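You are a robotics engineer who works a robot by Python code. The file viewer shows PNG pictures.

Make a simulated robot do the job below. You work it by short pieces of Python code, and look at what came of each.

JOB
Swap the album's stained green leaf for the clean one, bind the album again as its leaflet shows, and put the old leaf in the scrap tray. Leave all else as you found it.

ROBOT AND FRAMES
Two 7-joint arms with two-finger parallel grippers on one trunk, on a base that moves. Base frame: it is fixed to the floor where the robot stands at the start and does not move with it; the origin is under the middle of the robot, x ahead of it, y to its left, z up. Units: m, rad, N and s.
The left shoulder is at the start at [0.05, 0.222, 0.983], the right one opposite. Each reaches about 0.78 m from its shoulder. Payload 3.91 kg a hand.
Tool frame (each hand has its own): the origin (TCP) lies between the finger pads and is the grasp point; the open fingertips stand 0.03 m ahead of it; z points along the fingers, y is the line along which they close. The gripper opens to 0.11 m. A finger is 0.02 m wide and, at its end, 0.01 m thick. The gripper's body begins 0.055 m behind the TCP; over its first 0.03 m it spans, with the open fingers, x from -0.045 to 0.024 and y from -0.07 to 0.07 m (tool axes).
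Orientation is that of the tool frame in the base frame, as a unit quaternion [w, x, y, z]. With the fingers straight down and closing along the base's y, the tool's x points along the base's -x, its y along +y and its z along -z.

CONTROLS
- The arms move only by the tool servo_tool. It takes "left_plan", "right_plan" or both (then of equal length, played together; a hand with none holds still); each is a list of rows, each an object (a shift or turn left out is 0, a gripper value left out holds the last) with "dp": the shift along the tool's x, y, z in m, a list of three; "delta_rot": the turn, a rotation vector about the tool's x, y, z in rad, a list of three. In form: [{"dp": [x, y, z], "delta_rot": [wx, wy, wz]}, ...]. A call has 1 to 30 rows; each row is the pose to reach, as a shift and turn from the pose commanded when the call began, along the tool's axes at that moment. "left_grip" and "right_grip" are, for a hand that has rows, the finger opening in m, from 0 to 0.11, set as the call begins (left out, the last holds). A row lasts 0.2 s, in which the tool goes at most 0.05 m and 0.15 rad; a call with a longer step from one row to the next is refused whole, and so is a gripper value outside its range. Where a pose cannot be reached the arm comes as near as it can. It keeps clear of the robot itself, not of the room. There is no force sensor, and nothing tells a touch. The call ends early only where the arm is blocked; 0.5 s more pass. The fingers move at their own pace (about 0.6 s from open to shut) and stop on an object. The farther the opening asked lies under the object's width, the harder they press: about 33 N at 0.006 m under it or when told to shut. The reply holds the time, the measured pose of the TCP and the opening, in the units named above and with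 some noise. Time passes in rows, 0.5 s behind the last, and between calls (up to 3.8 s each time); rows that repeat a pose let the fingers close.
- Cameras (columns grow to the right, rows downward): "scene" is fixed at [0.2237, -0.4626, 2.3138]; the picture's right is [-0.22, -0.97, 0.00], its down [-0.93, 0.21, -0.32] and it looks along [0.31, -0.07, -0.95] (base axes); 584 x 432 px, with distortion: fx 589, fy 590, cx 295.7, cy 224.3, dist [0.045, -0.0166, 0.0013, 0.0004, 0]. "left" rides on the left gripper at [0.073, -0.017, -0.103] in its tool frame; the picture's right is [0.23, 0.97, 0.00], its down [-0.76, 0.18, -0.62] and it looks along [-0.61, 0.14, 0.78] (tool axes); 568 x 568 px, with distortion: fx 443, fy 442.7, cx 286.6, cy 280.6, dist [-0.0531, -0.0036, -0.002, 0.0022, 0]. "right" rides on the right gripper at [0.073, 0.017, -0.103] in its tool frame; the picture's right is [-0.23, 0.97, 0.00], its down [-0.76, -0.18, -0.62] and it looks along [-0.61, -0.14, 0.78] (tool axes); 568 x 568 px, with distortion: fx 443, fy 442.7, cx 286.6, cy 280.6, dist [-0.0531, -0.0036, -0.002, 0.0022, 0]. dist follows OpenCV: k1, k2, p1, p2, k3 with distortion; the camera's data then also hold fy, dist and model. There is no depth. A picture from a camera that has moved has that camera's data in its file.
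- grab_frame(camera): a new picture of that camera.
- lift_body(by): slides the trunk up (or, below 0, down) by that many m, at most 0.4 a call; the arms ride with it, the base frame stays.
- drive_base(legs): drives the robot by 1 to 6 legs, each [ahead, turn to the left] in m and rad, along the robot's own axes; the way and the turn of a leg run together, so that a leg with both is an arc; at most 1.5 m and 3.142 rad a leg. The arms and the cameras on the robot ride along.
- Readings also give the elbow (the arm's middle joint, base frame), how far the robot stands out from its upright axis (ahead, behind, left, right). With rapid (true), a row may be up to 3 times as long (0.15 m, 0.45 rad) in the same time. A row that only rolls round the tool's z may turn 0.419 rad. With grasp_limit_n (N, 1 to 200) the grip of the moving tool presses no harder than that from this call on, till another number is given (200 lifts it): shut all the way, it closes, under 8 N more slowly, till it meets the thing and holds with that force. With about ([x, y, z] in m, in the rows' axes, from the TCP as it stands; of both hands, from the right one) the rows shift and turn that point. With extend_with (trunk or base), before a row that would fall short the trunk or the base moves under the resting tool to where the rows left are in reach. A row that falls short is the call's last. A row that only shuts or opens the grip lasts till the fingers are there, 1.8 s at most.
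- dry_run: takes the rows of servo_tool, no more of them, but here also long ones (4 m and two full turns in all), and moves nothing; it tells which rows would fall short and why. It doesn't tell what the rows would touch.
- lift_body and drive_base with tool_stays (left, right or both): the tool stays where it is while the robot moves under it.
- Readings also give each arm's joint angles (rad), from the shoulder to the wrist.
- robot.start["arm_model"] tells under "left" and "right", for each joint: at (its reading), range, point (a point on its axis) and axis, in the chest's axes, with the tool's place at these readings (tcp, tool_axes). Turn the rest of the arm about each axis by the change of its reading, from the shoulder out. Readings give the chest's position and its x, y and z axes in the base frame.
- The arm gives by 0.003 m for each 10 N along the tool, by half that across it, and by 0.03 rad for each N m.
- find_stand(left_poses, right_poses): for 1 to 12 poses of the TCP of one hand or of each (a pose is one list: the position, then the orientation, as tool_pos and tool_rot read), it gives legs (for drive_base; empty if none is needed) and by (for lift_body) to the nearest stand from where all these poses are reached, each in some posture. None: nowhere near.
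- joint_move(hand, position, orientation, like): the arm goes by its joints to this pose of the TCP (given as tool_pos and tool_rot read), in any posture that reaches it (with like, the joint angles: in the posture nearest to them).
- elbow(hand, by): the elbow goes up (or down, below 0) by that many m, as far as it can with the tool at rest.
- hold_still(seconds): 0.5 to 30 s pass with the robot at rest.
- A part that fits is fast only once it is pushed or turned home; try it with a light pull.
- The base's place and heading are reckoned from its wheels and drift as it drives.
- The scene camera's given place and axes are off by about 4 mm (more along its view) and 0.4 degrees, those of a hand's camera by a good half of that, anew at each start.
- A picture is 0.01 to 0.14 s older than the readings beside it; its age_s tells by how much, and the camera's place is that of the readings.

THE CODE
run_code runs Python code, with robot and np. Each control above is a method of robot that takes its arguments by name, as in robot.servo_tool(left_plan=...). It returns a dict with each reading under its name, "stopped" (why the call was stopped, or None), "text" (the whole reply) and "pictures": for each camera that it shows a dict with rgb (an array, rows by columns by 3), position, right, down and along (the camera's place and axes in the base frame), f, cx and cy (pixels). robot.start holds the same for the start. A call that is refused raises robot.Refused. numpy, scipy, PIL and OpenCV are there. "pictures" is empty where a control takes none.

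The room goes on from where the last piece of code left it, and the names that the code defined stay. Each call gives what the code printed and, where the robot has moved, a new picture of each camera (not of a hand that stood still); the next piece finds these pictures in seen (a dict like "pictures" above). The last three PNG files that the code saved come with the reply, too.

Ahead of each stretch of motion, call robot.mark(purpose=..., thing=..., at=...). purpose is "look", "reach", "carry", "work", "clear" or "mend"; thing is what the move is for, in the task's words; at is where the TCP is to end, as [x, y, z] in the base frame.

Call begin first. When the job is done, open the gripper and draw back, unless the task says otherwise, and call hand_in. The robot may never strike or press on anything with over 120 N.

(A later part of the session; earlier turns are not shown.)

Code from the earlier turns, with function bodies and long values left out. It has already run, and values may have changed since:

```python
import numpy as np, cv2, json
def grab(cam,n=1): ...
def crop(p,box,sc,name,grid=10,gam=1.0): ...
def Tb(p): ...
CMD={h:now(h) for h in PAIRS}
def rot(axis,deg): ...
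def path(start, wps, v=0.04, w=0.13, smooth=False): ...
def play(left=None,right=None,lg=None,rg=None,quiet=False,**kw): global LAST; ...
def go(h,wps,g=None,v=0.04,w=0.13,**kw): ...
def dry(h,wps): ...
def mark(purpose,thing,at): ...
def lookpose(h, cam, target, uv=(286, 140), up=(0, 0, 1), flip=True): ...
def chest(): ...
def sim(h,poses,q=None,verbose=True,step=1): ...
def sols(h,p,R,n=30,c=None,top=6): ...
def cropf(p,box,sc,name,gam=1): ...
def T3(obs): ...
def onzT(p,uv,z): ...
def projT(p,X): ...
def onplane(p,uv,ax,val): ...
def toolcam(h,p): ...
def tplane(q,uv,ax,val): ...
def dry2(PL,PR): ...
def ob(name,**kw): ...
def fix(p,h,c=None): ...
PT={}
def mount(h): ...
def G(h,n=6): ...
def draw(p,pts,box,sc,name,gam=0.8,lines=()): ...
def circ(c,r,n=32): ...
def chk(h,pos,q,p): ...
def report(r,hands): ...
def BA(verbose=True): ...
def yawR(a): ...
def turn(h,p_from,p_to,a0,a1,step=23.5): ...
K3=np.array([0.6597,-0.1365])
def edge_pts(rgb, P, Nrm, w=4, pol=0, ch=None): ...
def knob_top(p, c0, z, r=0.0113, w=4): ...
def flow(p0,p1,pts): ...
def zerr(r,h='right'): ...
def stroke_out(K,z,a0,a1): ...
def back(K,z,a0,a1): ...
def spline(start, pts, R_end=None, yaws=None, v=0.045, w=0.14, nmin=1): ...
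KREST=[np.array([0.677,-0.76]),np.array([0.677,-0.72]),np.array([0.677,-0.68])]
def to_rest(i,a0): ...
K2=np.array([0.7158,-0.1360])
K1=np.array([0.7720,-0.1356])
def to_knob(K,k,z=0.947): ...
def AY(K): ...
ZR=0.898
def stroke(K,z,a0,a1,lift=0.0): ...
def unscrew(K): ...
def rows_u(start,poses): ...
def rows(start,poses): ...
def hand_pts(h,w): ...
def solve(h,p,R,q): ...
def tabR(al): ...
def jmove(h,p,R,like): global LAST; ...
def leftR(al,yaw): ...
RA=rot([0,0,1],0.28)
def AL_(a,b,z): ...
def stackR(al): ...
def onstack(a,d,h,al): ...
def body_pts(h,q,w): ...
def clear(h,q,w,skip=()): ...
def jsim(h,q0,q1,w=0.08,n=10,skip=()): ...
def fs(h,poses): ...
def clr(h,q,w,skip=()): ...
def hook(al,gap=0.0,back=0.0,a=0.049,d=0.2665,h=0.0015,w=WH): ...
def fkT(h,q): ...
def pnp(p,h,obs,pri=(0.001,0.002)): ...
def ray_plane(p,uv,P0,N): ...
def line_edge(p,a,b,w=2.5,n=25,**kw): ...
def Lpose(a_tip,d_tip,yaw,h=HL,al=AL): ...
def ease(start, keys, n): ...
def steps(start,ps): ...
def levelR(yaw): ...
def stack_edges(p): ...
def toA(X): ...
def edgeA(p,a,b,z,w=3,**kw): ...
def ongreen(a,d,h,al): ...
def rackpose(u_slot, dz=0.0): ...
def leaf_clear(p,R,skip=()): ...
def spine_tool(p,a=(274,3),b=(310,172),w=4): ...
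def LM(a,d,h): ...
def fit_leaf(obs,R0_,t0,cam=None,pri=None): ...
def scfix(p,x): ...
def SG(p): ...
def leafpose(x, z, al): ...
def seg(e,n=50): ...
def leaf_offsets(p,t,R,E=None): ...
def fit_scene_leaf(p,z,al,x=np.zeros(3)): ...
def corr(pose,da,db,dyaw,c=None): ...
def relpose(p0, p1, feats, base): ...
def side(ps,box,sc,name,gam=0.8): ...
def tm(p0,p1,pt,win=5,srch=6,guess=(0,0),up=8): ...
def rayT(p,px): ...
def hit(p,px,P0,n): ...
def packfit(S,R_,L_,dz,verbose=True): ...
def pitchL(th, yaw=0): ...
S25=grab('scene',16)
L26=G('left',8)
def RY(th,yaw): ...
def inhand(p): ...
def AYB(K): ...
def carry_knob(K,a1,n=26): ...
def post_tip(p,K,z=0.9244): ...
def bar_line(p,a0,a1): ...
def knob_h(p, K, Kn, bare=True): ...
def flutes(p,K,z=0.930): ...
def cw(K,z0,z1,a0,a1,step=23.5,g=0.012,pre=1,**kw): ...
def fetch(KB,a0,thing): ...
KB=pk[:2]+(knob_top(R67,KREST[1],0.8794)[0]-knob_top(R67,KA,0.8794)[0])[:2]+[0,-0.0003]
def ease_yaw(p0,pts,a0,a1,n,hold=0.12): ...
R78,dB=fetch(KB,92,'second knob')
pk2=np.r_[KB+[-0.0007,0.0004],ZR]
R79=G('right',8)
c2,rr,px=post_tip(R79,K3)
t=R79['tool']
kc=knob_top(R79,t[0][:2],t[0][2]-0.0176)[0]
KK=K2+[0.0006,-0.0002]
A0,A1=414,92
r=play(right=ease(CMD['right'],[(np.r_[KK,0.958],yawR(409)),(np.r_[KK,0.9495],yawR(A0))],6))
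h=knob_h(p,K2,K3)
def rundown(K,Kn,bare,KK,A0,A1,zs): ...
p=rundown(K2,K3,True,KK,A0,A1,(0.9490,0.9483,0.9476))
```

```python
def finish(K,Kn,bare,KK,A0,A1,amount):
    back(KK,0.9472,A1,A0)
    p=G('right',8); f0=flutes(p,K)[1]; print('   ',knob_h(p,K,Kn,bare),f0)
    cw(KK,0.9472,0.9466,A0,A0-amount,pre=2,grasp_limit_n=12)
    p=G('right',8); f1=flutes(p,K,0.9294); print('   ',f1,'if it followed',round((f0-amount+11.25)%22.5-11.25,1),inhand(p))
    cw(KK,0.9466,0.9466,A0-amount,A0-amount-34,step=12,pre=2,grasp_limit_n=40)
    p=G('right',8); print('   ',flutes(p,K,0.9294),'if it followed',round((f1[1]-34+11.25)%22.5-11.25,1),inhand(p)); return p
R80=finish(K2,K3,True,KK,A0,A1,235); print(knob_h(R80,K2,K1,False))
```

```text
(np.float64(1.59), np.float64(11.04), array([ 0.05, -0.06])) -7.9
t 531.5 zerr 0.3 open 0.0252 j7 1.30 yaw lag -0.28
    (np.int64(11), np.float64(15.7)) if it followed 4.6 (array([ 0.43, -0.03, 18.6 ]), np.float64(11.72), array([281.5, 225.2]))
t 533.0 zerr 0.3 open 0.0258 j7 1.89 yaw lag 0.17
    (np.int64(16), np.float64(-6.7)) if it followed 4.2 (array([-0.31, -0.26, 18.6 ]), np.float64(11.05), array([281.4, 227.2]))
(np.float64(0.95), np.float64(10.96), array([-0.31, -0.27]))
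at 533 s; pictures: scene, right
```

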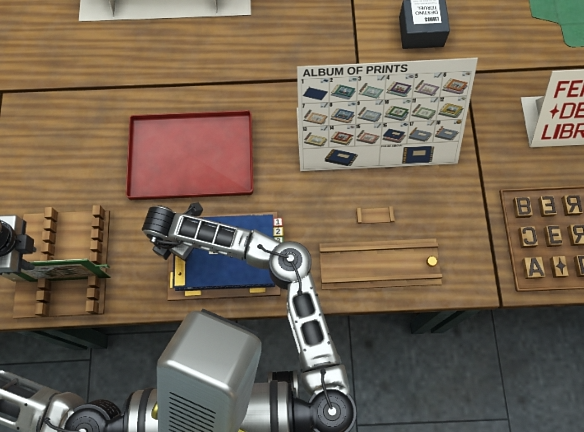

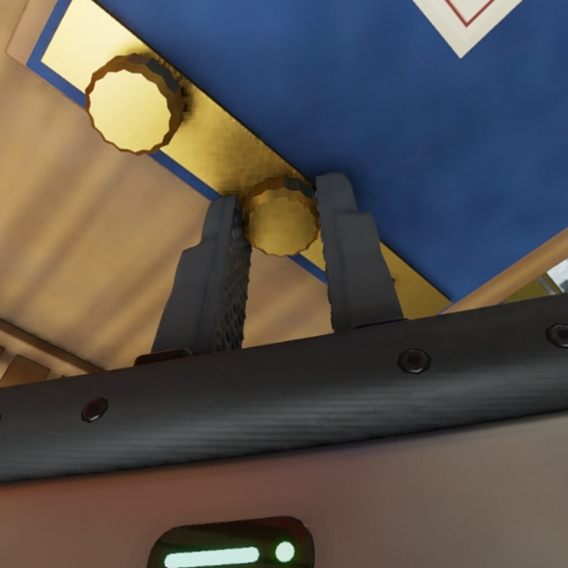

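```python
cw(KK,0.9466,0.9466,145,112,step=11,pre=0)
R81=G('right',8); print(flutes(R81,K2,0.9294),'if it followed',round((-6.7-33+11.25)%22.5-11.25,1),knob_h(R81,K2,K1,False),knob_h(R81,K2,K3),flutes(R81,K1,0.9294))
side([R80,R81],(235,170,330,275),6,'a.png')
```

```text
t 533.9 zerr 0.7 open 0.0259 j7 2.46 yaw lag 0.54
(np.int64(16), np.float64(-6.0)) if it followed 5.3 (np.float64(0.78), np.float64(11.11), array([-0.92, -0.14])) (np.float64(4.69), np.float64(10.77), array([-0.84, -0.13])) (np.int64(16), np.float64(-7.1))
at 534 s; pictures: scene, right, a.png
```

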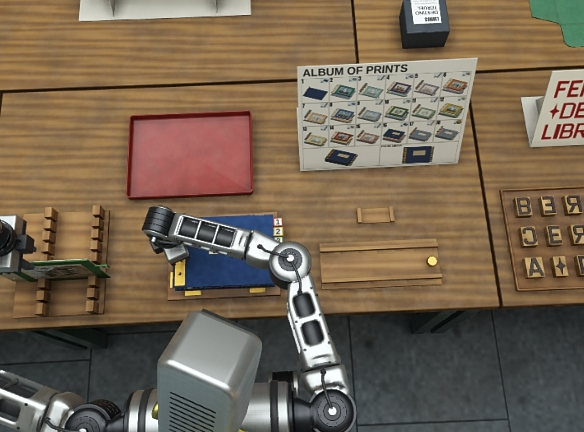

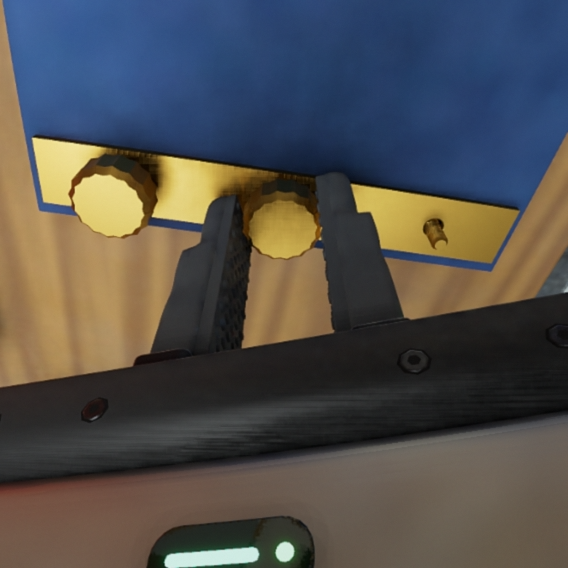

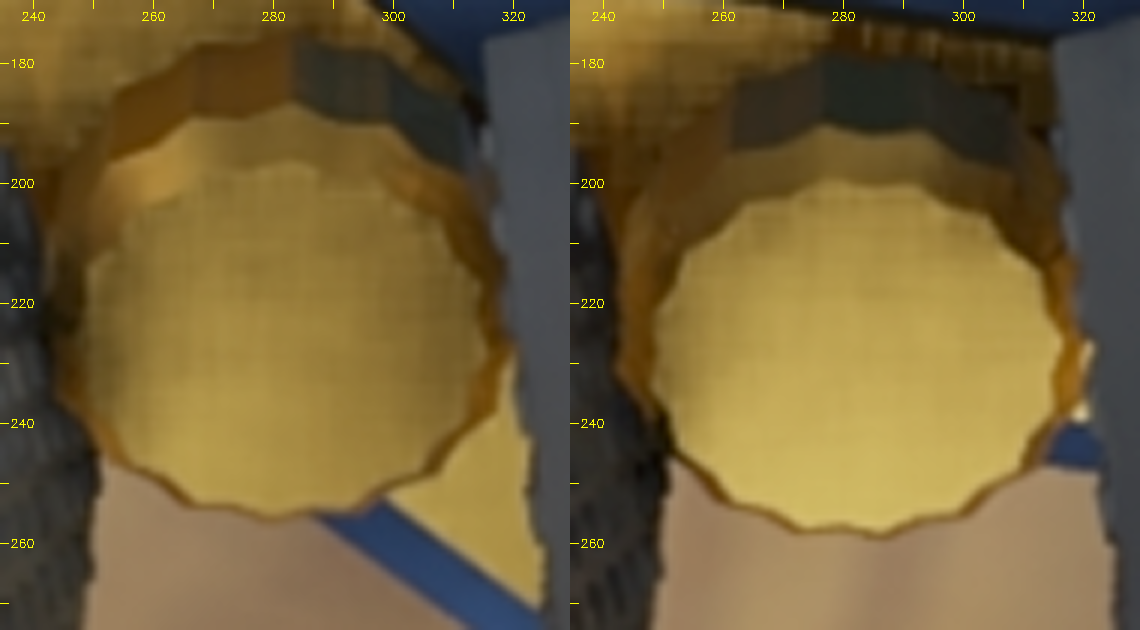

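```python
KC=pk2[:2]+(knob_top(R78,KREST[0],0.8794)[0]-knob_top(R78,KB,0.8794)[0])[:2]+[0,0.0003]; print(KC)
R82,dC=fetch(KC,112,'third knob')
S28=grab('scene',12); crop(S28,(160,200,300,305),7,'a.png')
print([np.round(tm(S25,S28,pt,4,3)[0],2) for pt in [(277.5,259),(278,268),(192,292),(257,290),(180,273),(209,232),(255,251)]])
```

```text
[ 0.6766 -0.76  ]
(np.float64(0.0347154047891209), np.float64(0.12154363120263678))
t=540.5
 right cmd [ 0.6766 -0.76    0.917 ] err pic [-0.4  0.  -0.3] rd [ 0.2 -0.2 -0.6] rot [0.1 0.1 0.1] open 0.0356 q [ 1.32  1.43 -1.4   1.5  -1.6   1.49 -1.49]
[ 0.6761 -0.7612  0.8794] 0.01237662568843538 [282.4074 202.1394] [ -0.193   -1.1655 -37.3425]
[array([-0.03,  0.15]), array([-0.07,  0.2 ]), array([-0.28,  0.  ]), array([-0.02, -0.01]), array([-0.13, -0.14]), array([ 0.04, -0.05]), array([-0.03,  0.02])]
at 541 s; pictures: scene, right, a.png
```

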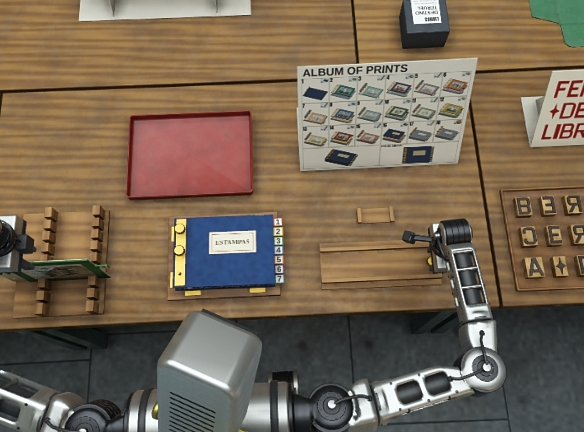

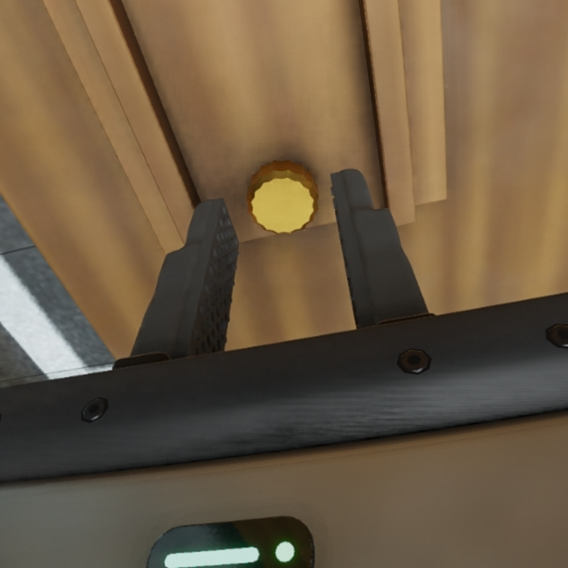

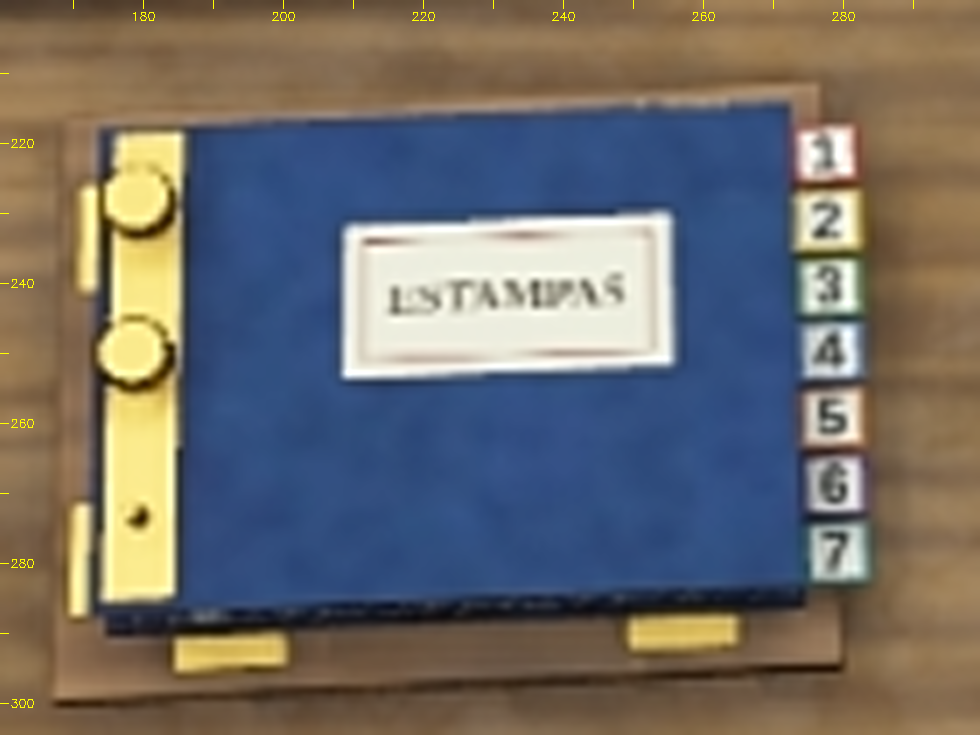

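```python
c0=onzT(R82,(283,205.5),0.8794); c,rr,px=knob_top(R82,c0,0.8794,w=2); dC=c-R82['tool'][0]; print(c,rr,px,dC*1e3)
assert abs(rr-0.0111)<0.0003
pk3=np.r_[KC+dC[:2]+[0,-0.0003],ZR]
play(right=ease(CMD['right'],[(pk3,yawR(270))],3),quiet=True)
r=play(right=[(pk3,yawR(270))]*2,rg=0.012)
p=G('right',8); print(inhand(p)); assert 0.024<r['right_opening']<0.027
mark('carry','third knob',np.r_[K3,0.951])
r=carry_knob(K3+[0.0006,0],417,28)
R83=G('right',8); print(inhand(R83))
draw(R83,[np.r_[K2,0.9294],PT['bar NL'],PT['bar NR'],PT['cover NL'],PT['stop1a'],PT['stop1b'],PT['stop1c'],PT['stop1d'],PT['base NL']],(0,0,568,400),2.2,'a.png')
```

```text
[ 0.6756 -0.7627  0.8794] 0.011149610497338838 [282.1519 206.0226] [ -0.6543  -2.6929 -37.3425]
t=542.2
 right cmd [ 0.676 -0.763  0.898] err pic [-1.8 -0.1  0. ] rd [-1.3  1.   0.6] rot [ 0.1  0.1 -0.1] open 0.0247 q [ 1.28  1.42 -1.42  1.48 -1.6   1.43 -1.5 ]
(array([ 0.57, -0.39, 18.6 ]), np.float64(11.11), array([280.4, 225.1]))
(np.float64(0.039493649623069636), np.float64(0.1256483437500684))
t=548.1
 right cmd [ 0.6603 -0.1365  0.9615] err pic [-1.1 -0.1  0. ] rd [-2.5 -0.8 -1.6] rot [ 0.1 -0.   0. ] open 0.0247 q [ 1.53 -0.09 -1.52  1.4  -1.62  1.62 -2.64]
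(array([ 0.6 , -0.33, 18.6 ]), np.float64(11.17), array([280.5, 224.9]))
at 548 s; pictures: scene, right, a.png
```

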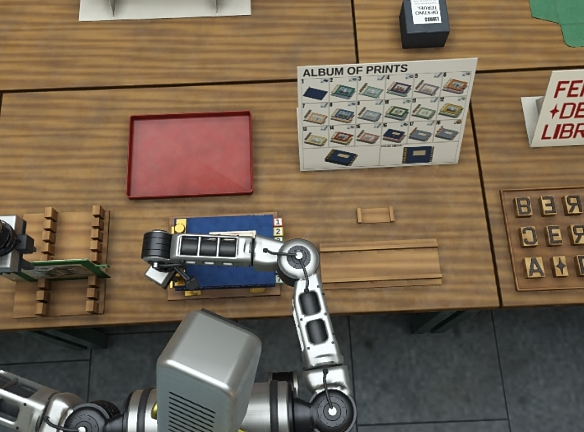

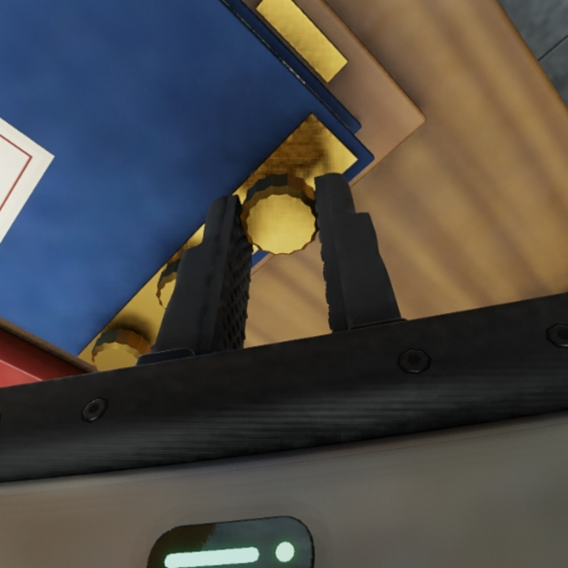

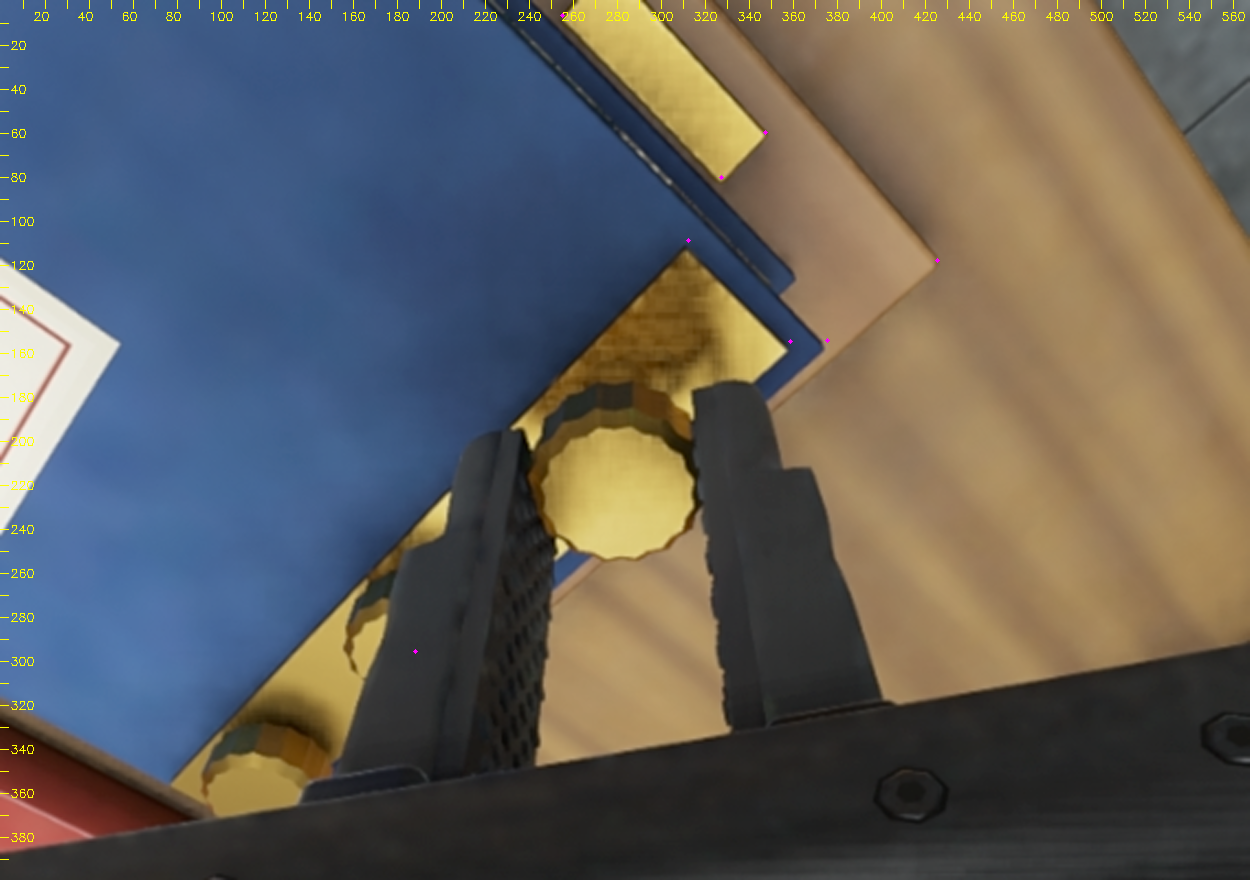

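```python
def bar_edge(p,A,B,w=6,n=15):
    X=np.linspace(AL_(*A,0.9136),AL_(*B,0.9136),n); P=projT(p,X); t=P[-1]-P[0]; t/=np.linalg.norm(t)
    E,st=edge_pts(p['rgb'],P,np.tile([-t[1],t[0]],(n,1)),w=w); Q=np.array([toA(onzT(p,e,0.9136)) for e in E]); return np.median(Q,0)[:2]*1e3,E
def pfit(p,px):
    c0=onzT(p,px,0.9244); c,rr,q=knob_top(p,c0,0.9244,r=0.002,w=2); return toA(c)[:2]*1e3,rr,c
a81,rr,c81=pfit(R81,(440.5,242)); print(a81,rr)
e81=bar_edge(R81,(-0.084,-0.009),(-0.084,0.009))[0]; l81=bar_edge(R81,(-0.08,0.0115),(-0.065,0.0115))[0]; r81=bar_edge(R81,(-0.08,-0.0125),(-0.065,-0.0125))[0]
print('R81 end',e81[0]-a81[0],'left',l81[1]-a81[1],'right',r81[1]-a81[1])
a79=toA(post_tip(R79,K3)[0])[:2]*1e3
print('R79 left',bar_edge(R79,(-0.065,0.0115),(-0.045,0.0115))[0][1]-a79[1],'right',bar_edge(R79,(-0.06,-0.0125),(-0.045,-0.0125))[0][1]-a79[1])
e=bar_edge(R83,(-0.084,-0.009),(-0.084,0.009))[0]; l=bar_edge(R83,(-0.082,0.0115),(-0.076,0.0115),w=4)[0]; rgt=bar_edge(R83,(-0.08,-0.0125),(-0.055,-0.0125))[0]
t=R83['tool']; kc=toA(knob_top(R83,t[0][:2],t[0][2]-0.0176)[0])[:2]*1e3
print('R83 rel knob: end',e[0]-kc[0],'left',l[1]-kc[1],'right',rgt[1]-kc[1],'knob',kc,'tool',toA(t[0])*1e3)
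draw(R81,[c81],(410,195,540,285),8,'a.png',lines=[circ(c81,rr,32)])
```

```text
[-56.741    2.5425] 0.0019489031356186423
R81 end -29.428240238554615 left 11.705513949839556 right -12.733752758063348
R79 left 11.476511843322085 right -12.607088951063659
R83 rel knob: end -26.42514723868039 left 13.886615128828012 right -10.42025701329135 knob [-57.1573  -0.957 ] tool [-56.6587   0.1159 961.5226]
at 548 s; pictures: a.png
```

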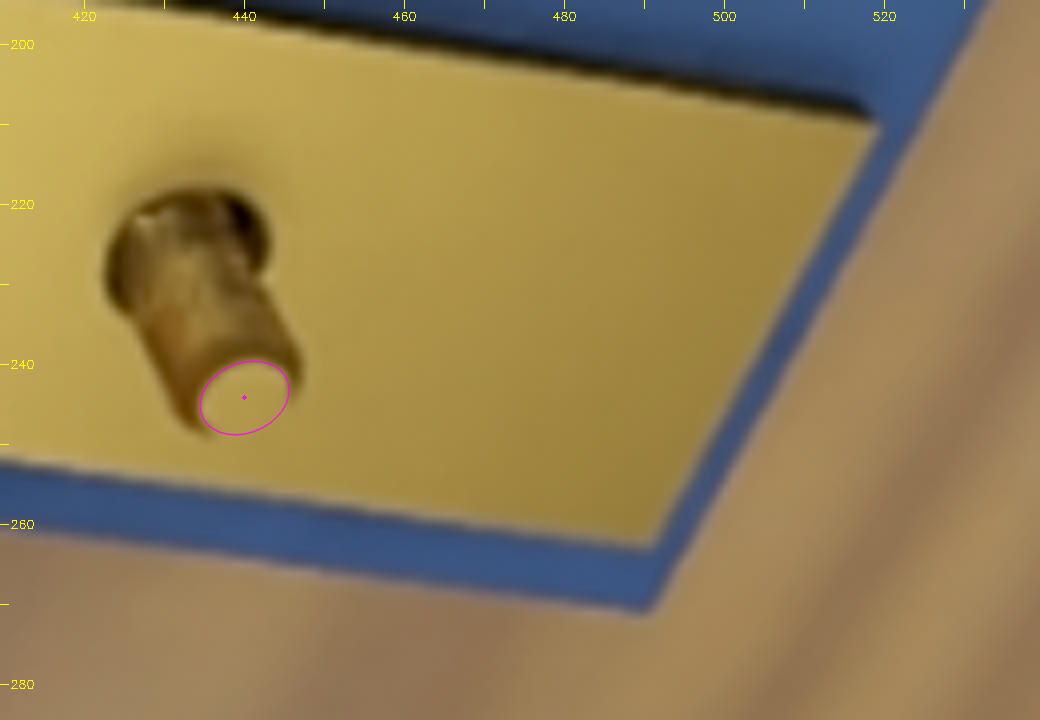

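```python
print('hole',toA(onzT(R81,(433,227),0.9136))*1e3,'NR',toA(onzT(R81,(519.3,210),0.9136))*1e3,'NL',toA(onzT(R81,(490.7,263),0.9136))*1e3,'cover',toA(onzT(R81,(490.5,271.2),0.9105))*1e3)
for k,px,z in [('back NL',(360.5,126),0.8748),('stop1b',(347.5,60.5),0.8751),('stop1d',(327,81.3),0.8751),('base NL',(425.5,119),0.8703),('bar NR',(311.7,112.5),0.9136),('bar NL',(357.5,159),0.9136),('cover NL',(373.7,157.5),0.9104),('label NL',(54.3,155.7),0.9115)]:
    print(k,(toA(onzT(R83,px,z))*1e3).round(1)[:2],(toA(PT[k])*1e3).round(1)[:2])
draw(R83,[PT[k] for k in ['back NL','stop1b','stop1d','base NL','bar NR','bar NL','cover NL']],(290,40,440,190),7,'a.png',gam=0.6)
print([np.round(tm(S25,S28,pt,3,2)[0],2) for pt in [(180,273),(175,284),(185,284),(174,218),(272,215),(171,280),(168,298),(279,293)]])
```

```text
hole [-56.9337   1.9815 913.6   ] NR [-85.9925  -9.9996 913.6   ] NL [-85.9354  14.2652 913.6   ] cover [-89.8451  20.1692 910.5   ]
back NL [-87.2  18.6] [-88.6  17.7]
stop1b [-101.2   -5.6] [-101.4   -5.8]
stop1d [-90.   -5.7] [-90.4  -5.9]
base NL [-108.8   38.9] [-109.2   38.5]
bar NR [-83.8 -11.4] [-84.9 -12.1]
bar NL [-83.5  12.9] [-85.  12.]
cover NL [-87.5  18.2] [-88.9  17.8]
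label NL [ -7. -70.] [ -7.8 -69.8]
[array([-0.24, -0.13]), array([-0.26, -0.14]), array([-0.04, -0.25]), array([ 0.18, -0.15]), array([0.06, 0.17]), array([-0.26,  0.49]), array([-0., -0.]), array([-0., -0.])]
at 548 s; pictures: a.png
```

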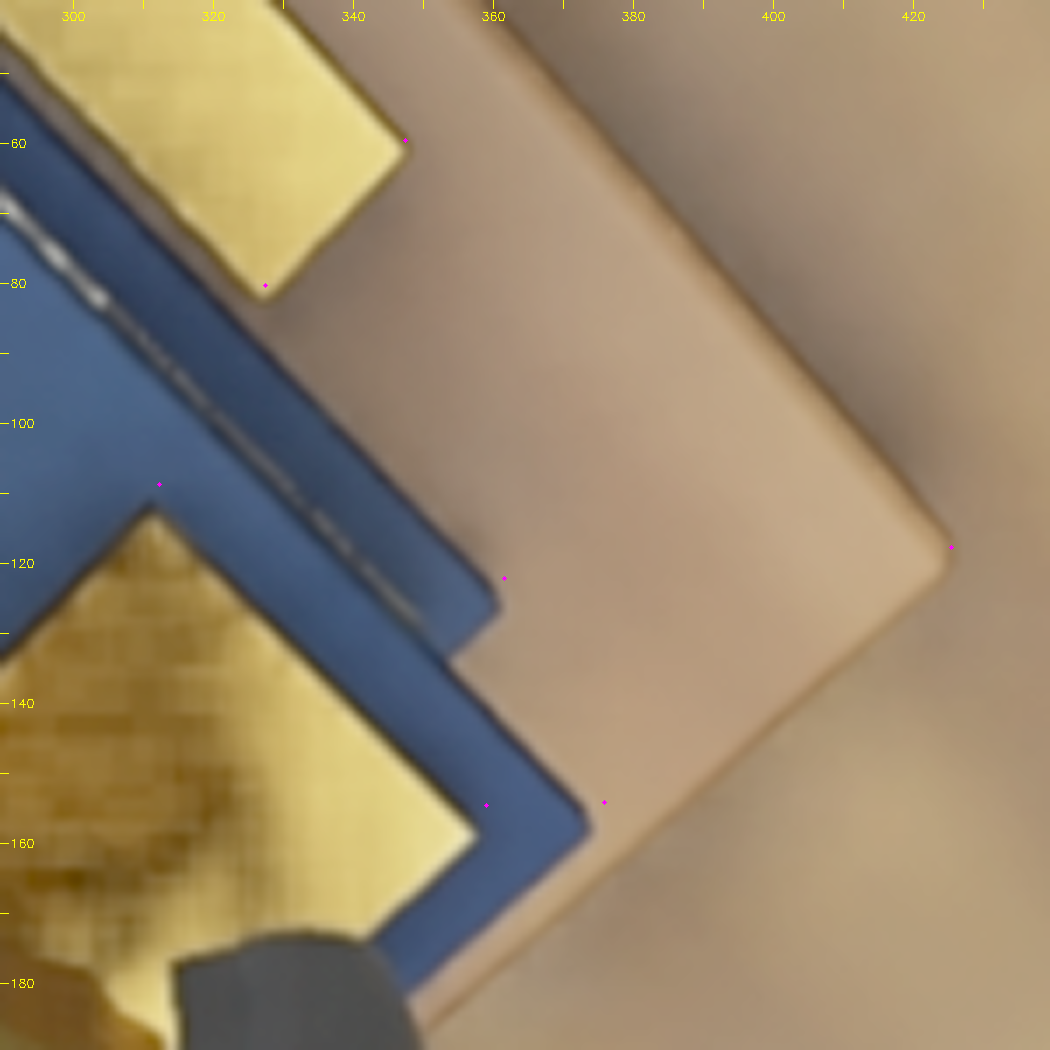

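```python
def k3_off(p):
    e=bar_edge(p,(-0.0838,-0.008),(-0.0838,0.008))[0]; rgt=bar_edge(p,(-0.08,-0.0115),(-0.055,-0.0115))[0]
    t=p['tool']; kc=toA(knob_top(p,t[0][:2],t[0][2]-0.0176)[0])[:2]*1e3
    return (kc-[e[0]+29.2,rgt[1]+12.65]).round(2)
print(k3_off(R83))
T3_=CMD['right'][0][:2]+[0.0025,0.0021]
r=play(right=ease(CMD['right'],[(np.r_[T3_,0.9598],yawR(421))],3))
R84=G('right',8); print(k3_off(R84),inhand(R84))
```

```text
[-2.77 -2.22]
t=549.0
 right cmd [ 0.6628 -0.1344  0.9598] err pic [-1.1  0.7 -0.3] rd [-0.4 -0.  -1.1] rot [ 0.1  0.1 -0. ] open 0.0247 q [ 1.53 -0.1  -1.52  1.37 -1.62  1.61 -2.72]
[0.69 0.2 ] (array([ 0.6 , -0.34, 18.6 ]), np.float64(11.17), array([280.5, 224.9]))
at 549 s; pictures: scene, right
```

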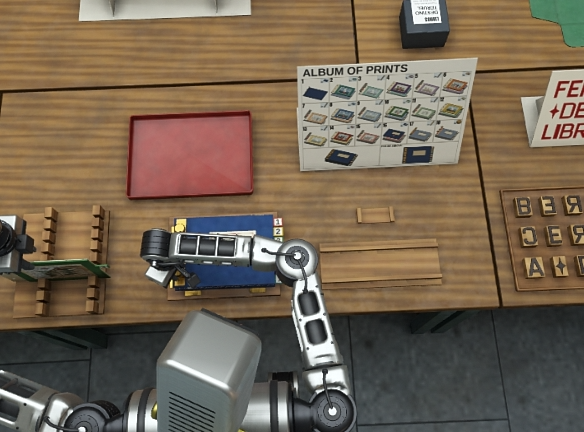

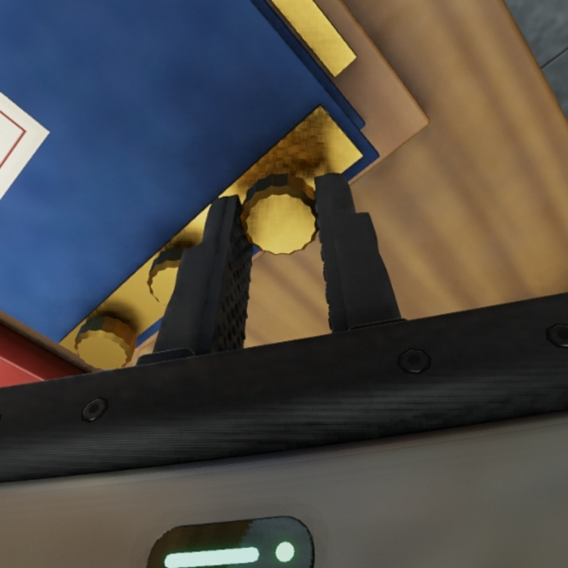

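```python
A0,A1=426,104
T3b=T3_+[-0.0004,-0.0001]; EC=0.0011
KK=T3b+yawR(A0)[:2,0]*EC; print(KK)
r=play(right=ease(CMD['right'],[(np.r_[T3b,0.957],yawR(423)),(np.r_[T3b,0.9495],yawR(A0))],6))
p=G('right',8); ih=inhand(p); print(ih,k3_off(p),zerr(r)); assert zerr(r)<0.0025 and abs(ih[2][1]-224.9)<1.2
mark('work','third knob',np.r_[KK,0.947])
ps=[(q-R_[:,0]*EC,R_) for q,R_ in turn('right',np.r_[KK,0.9490],np.r_[KK,0.9480],A0,A1)]
print(steps(CMD['right'],ps))
r=play(right=ps)
p=G('right',8); print(knob_h(p,K3,K2,False),flutes(p,K3),inhand(p))
```

```text
[ 0.662  -0.1355]
t=550.4
 right cmd [ 0.6624 -0.1345  0.9495] err pic [-1.5  1.4  0.8] rd [-2.  -0.3  1. ] rot [ 0.1  0.1 -0.2] open 0.0247 q [ 1.52 -0.1  -1.54  1.37 -1.63  1.6  -2.81]
(array([ 0.64, -0.32, 18.6 ]), np.float64(11.15), array([280.5, 224.8])) [-0.06  0.24] 0.0009040477623669663
(np.float64(0.000720353293107096), np.float64(0.4014257279586965))
t=553.7
 right cmd [ 0.6617 -0.1344  0.948 ] err pic [-1.6  0.5  2.4] rd [-2.2  0.2  1.4] rot [0.2 0.1 0.4] open 0.0247 q [ 1.37 -0.12 -1.36  1.37 -1.81  1.75  2.78]
(np.float64(0.34), np.float64(12.53), array([-1.12, -0.02])) (np.int64(16), np.float64(-7.3)) (array([ 0.6 , -0.31, 18.6 ]), np.float64(11.13), array([280.6, 224.9]))
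at 554 s; pictures: scene, right
```

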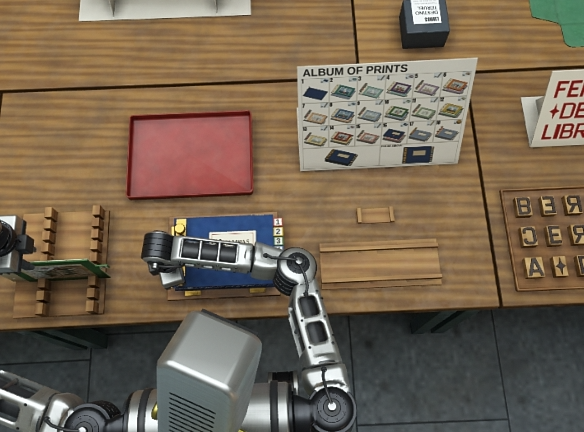

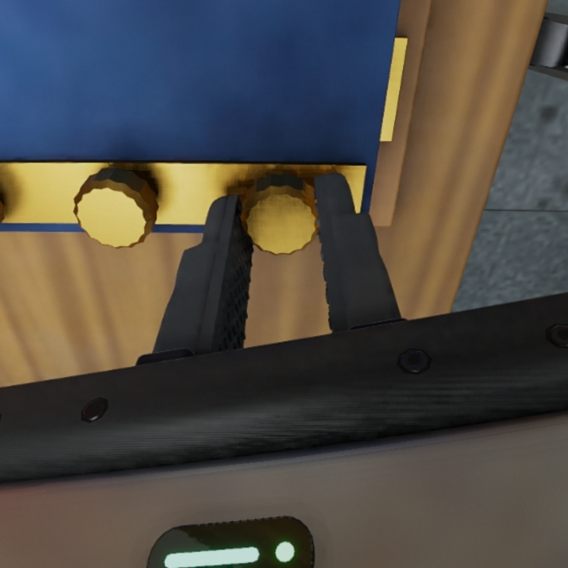

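```python
def ktop(p,px,z):
    best=None
    for dy in (0,-2,2,-4,4):
        c,rr,q=knob_top(p,onzT(p,np.array(px)+[0,dy],z),z,r=0.0111,w=1.5)
        if best is None or abs(rr-0.0111)<abs(best[1]-0.0111)-1e-4: best=(c,rr,q)
    return best
def knob_h3(p,px=(281.3,228)):
    cn=knob_top(p,AL_(0.0007,0.0007,0)[:2],0.9294); c0,r0,q=ktop(p,px,0.9305)
    ax=cn[0][:2]-RA[:2,0]*0.056; cam=Tb(p['position']); d=c0-cam; s=((ax-cam[:2])@d[:2])/(d[:2]@d[:2]); c=cam+s*d
    return 'above K2 %.2f'%((c[2]-0.9294)*1e3),round(r0*s*1e3,2),round(cn[1]*1e3,2),((c[:2]-ax)*1e3).round(2),flutes(p,c0[:2],0.9305)
print(knob_h3(p,(280.6,225)))
KK=KK+[-0.0003,0]
for z in (0.9490,0.9483,0.9476):
    back(KK,z,A1,A0); cw(KK,z,z-0.0009,A0,A1)
    p=G('right',8); print('   ',knob_h3(p))
```

```text
('above K2 3.51', np.float64(11.03), np.float64(11.1), array([-0.42, -0.  ]), (np.int64(16), np.float64(-7.9)))
t 561.1 zerr -0.7 open 0.0250 j7 2.79 yaw lag -0.07
    ('above K2 2.83', np.float64(10.88), np.float64(10.93), array([0.28, 0.  ]), (np.int64(16), np.float64(7.5)))
t 568.6 zerr 0.1 open 0.0254 j7 2.79 yaw lag -0.07
    ('above K2 1.84', np.float64(10.89), np.float64(10.95), array([0.26, 0.  ]), (np.int64(16), np.float64(0.7)))
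t 575.9 zerr 0.1 open 0.0259 j7 2.79 yaw lag 0.01
    ('above K2 0.89', np.float64(10.97), np.float64(11.03), array([-0.14, -0.  ]), (np.int64(16), np.float64(-6.2)))
at 576 s; pictures: scene, right
```

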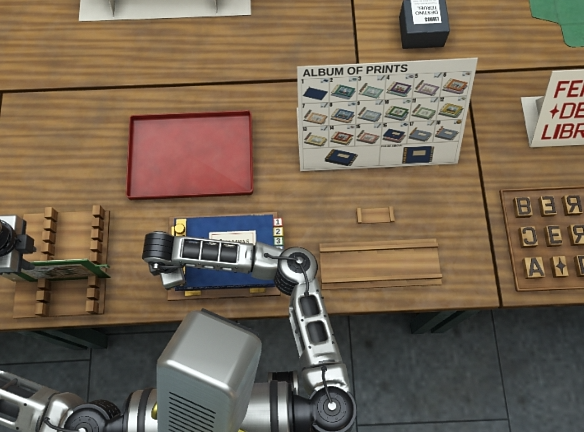

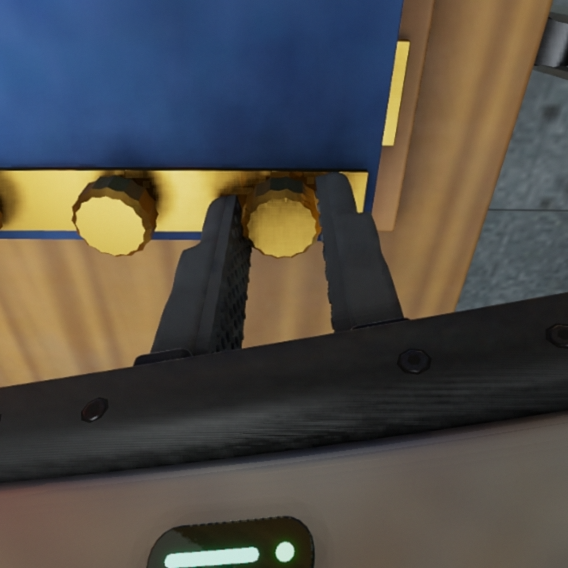

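```python
back(KK,0.9472,A1,A0)
cw(KK,0.9472,0.9465,A0,146,pre=2,grasp_limit_n=12)
p=G('right',8); h1=knob_h3(p); print(h1,'if it followed',round((-6.2-280+11.25)%22.5-11.25,1))
cw(KK,0.9465,0.9465,146,113,step=11,pre=2,grasp_limit_n=40)
R85=G('right',8); print(knob_h3(R85),'if it followed',round((h1[-1][1]-33+11.25)%22.5-11.25,1))
side([p,R85],(235,170,330,275),6,'a.png')
```

```text
t 583.7 zerr 0.1 open 0.0261 j7 2.07 yaw lag 0.04
('above K2 -4.82', np.float64(11.48), np.float64(11.04), array([-0.05, -0.05]), (np.int64(11), np.float64(-2.4))) if it followed 6.3
t 585.0 zerr 0.1 open 0.0248 j7 2.63 yaw lag 0.27
('above K2 0.69', np.float64(10.96), np.float64(11.04), array([-0.07, -0.01]), (np.int64(16), np.float64(-3.0))) if it followed 9.6
at 585 s; pictures: scene, right, a.png
```

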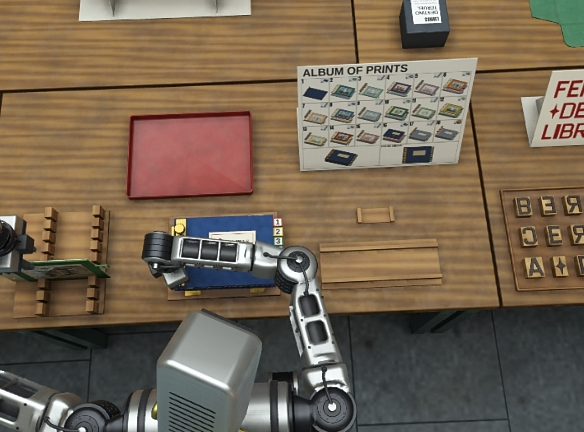

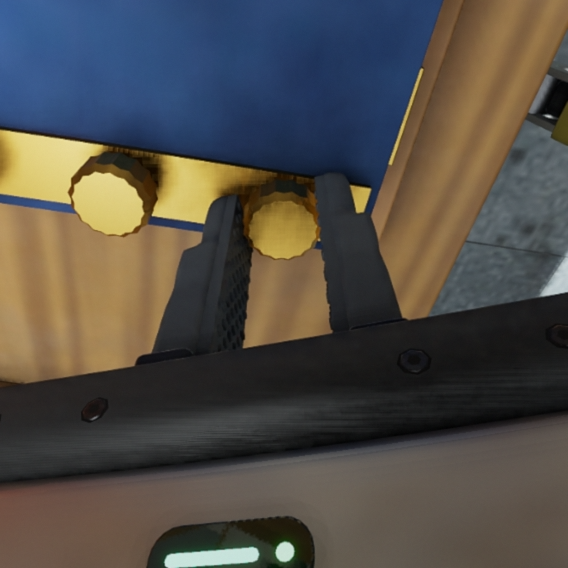

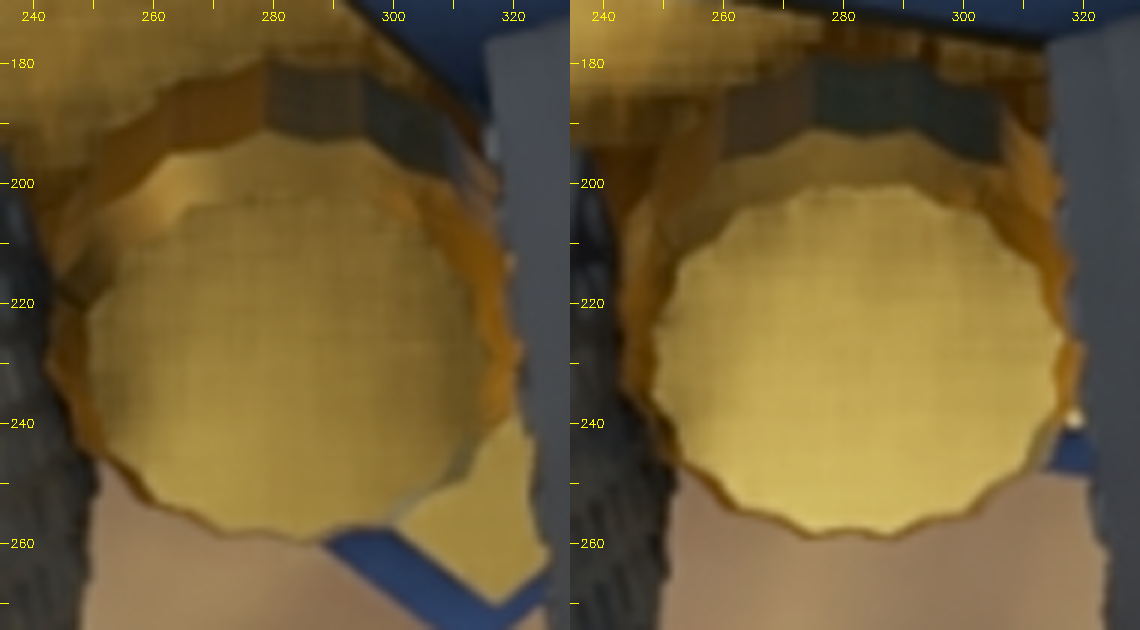

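```python
cw(KK,0.9465,0.9465,113,102,step=11,pre=0)
R86=G('right',8); print(knob_h3(R86),'if it followed',round((-3.0-11+11.25)%22.5-11.25,1))
def rel_bar(p,a0,a1,knobs):
    # knob tops (taken at z 0.9294) relative to the bar's far-side top edge
    X=np.linspace(AL_(a0,0.0125,0.9136),AL_(a1,0.0125,0.9136),40); P=projT(p,X); t=P[-1]-P[0]; t/=np.linalg.norm(t)
    E,st=edge_pts(p['rgb'],P,np.tile([-t[1],t[0]],(40,1)),w=7,ch=(-1,-1,1) if t[0]>0 else (1,1,-1)); return E,st,np.array([toA(onzT(p,e,0.9136)) for e in E])
side([R85,R86],(235,170,330,275),6,'a.png')
crop(R86,(0,140,400,280),3,'b.png')
```

```text
t 585.6 zerr -0.1 open 0.0251 j7 2.82 yaw lag 0.63
('above K2 0.56', np.float64(10.95), np.float64(11.01), array([-0.03,  0.  ]), (np.int64(16), np.float64(-2.9))) if it followed 8.5
at 586 s; pictures: scene, right, a.png, b.png
```

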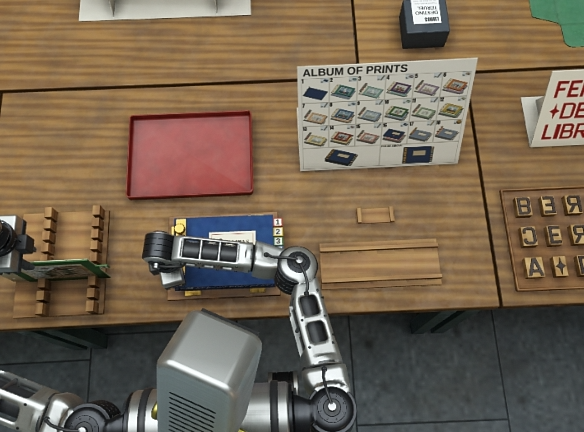

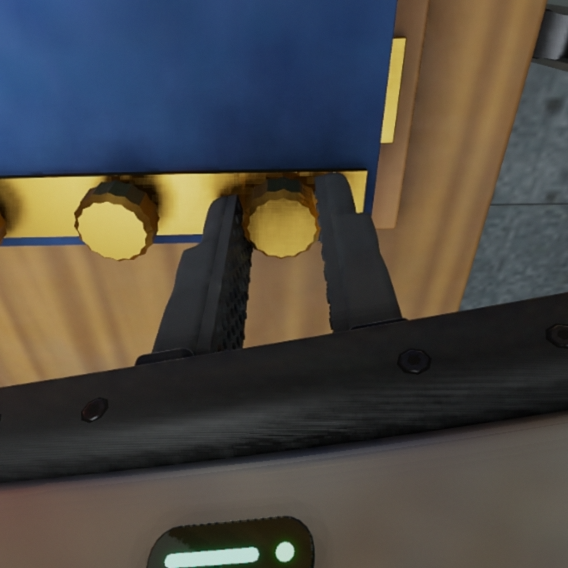

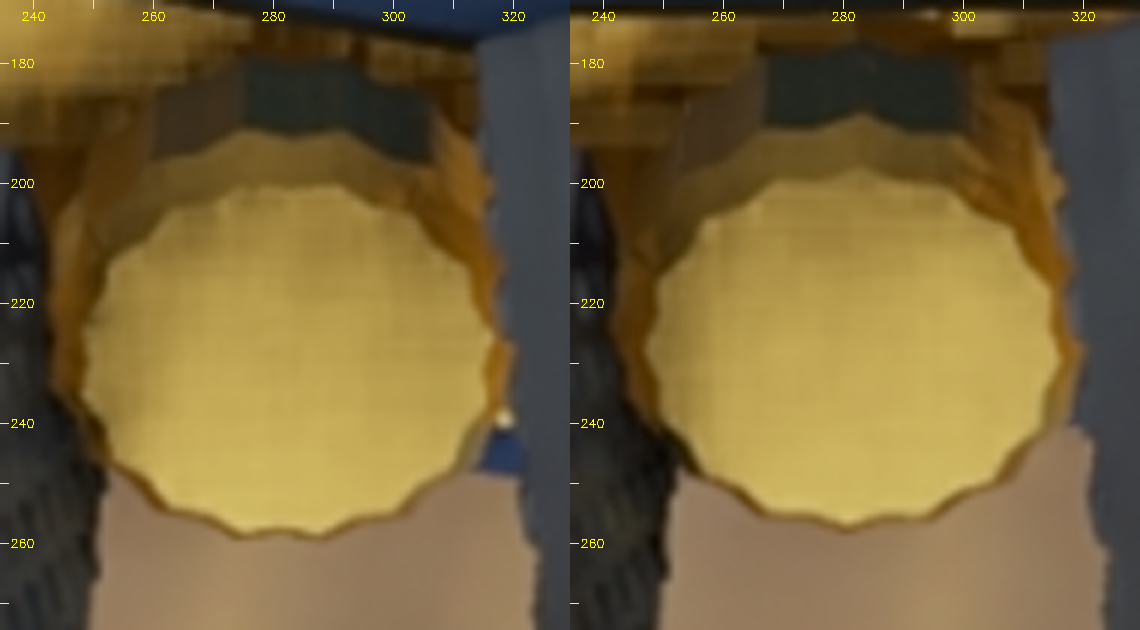

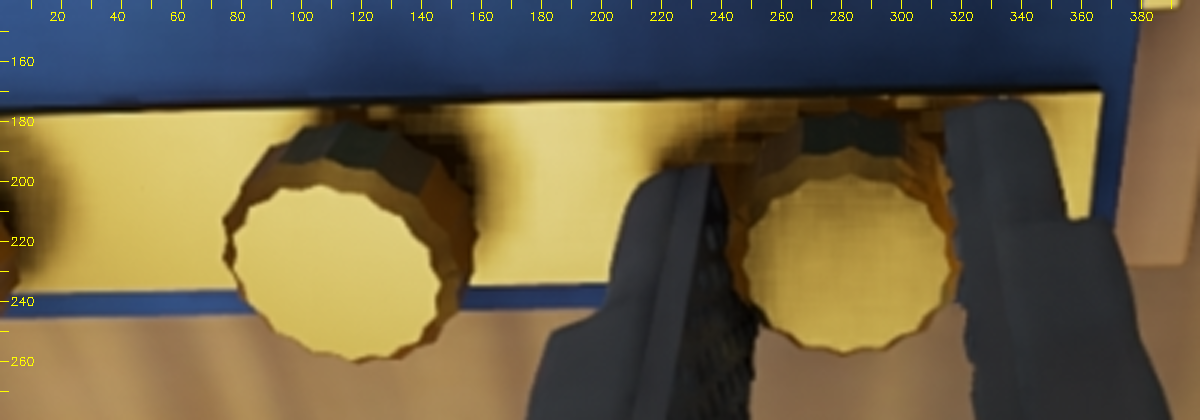

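```python
def knob_vs_bar(p,cols,pxs):
    E=np.array([edge_pts(p['rgb'],np.array([[x,y]],float),np.array([[0,1.]]),w=5,ch=(1,1,0))[0][0] for x,y in cols])
    Q=np.array([toA(onzT(p,e,0.9136)) for e in E]); f=np.polyfit(Q[:,0],Q[:,1],1); print('bar yaw',np.degrees(f[0]).round(2),'res',(np.std(Q[:,1]-np.polyval(f,Q[:,0]))*1e3).round(2))
    for px in pxs:
        c=toA(ktop(p,px,0.9294)[0]); print('  a %.1f, from edge %.2f'%(c[0]*1e3,(c[1]-np.polyval(f,c[0]))*1e3))
knob_vs_bar(R86,[(30,177),(50,176.5),(70,176),(170,173.5),(185,173),(200,173),(350,171),(360,171)],[(112,231),(281,227)])
S29=grab('scene',16); Sc=SG(S29)
crop(S29,(115,100,270,210),7,'a.png'); crop(L26,(230,0,568,400),2.6,'b.png')
for nm,px in dict(NL=(127.5,197.5),NR=(252.8,193),FL=(129.5,115.5),FR=(250.5,111)).items(): print(nm,onzT(Sc,px,0.8815).round(4))
```

```text
bar yaw -0.36 res 0.05
  a -0.3, from edge 12.68
  a -56.3, from edge 12.68
NL [0.8765 0.0083 0.8815]
NR [ 0.8753 -0.3163  0.8815]
FL [1.1156 0.0147 0.8815]
FR [ 1.116  -0.3142  0.8815]
at 586 s; pictures: a.png, b.png
```

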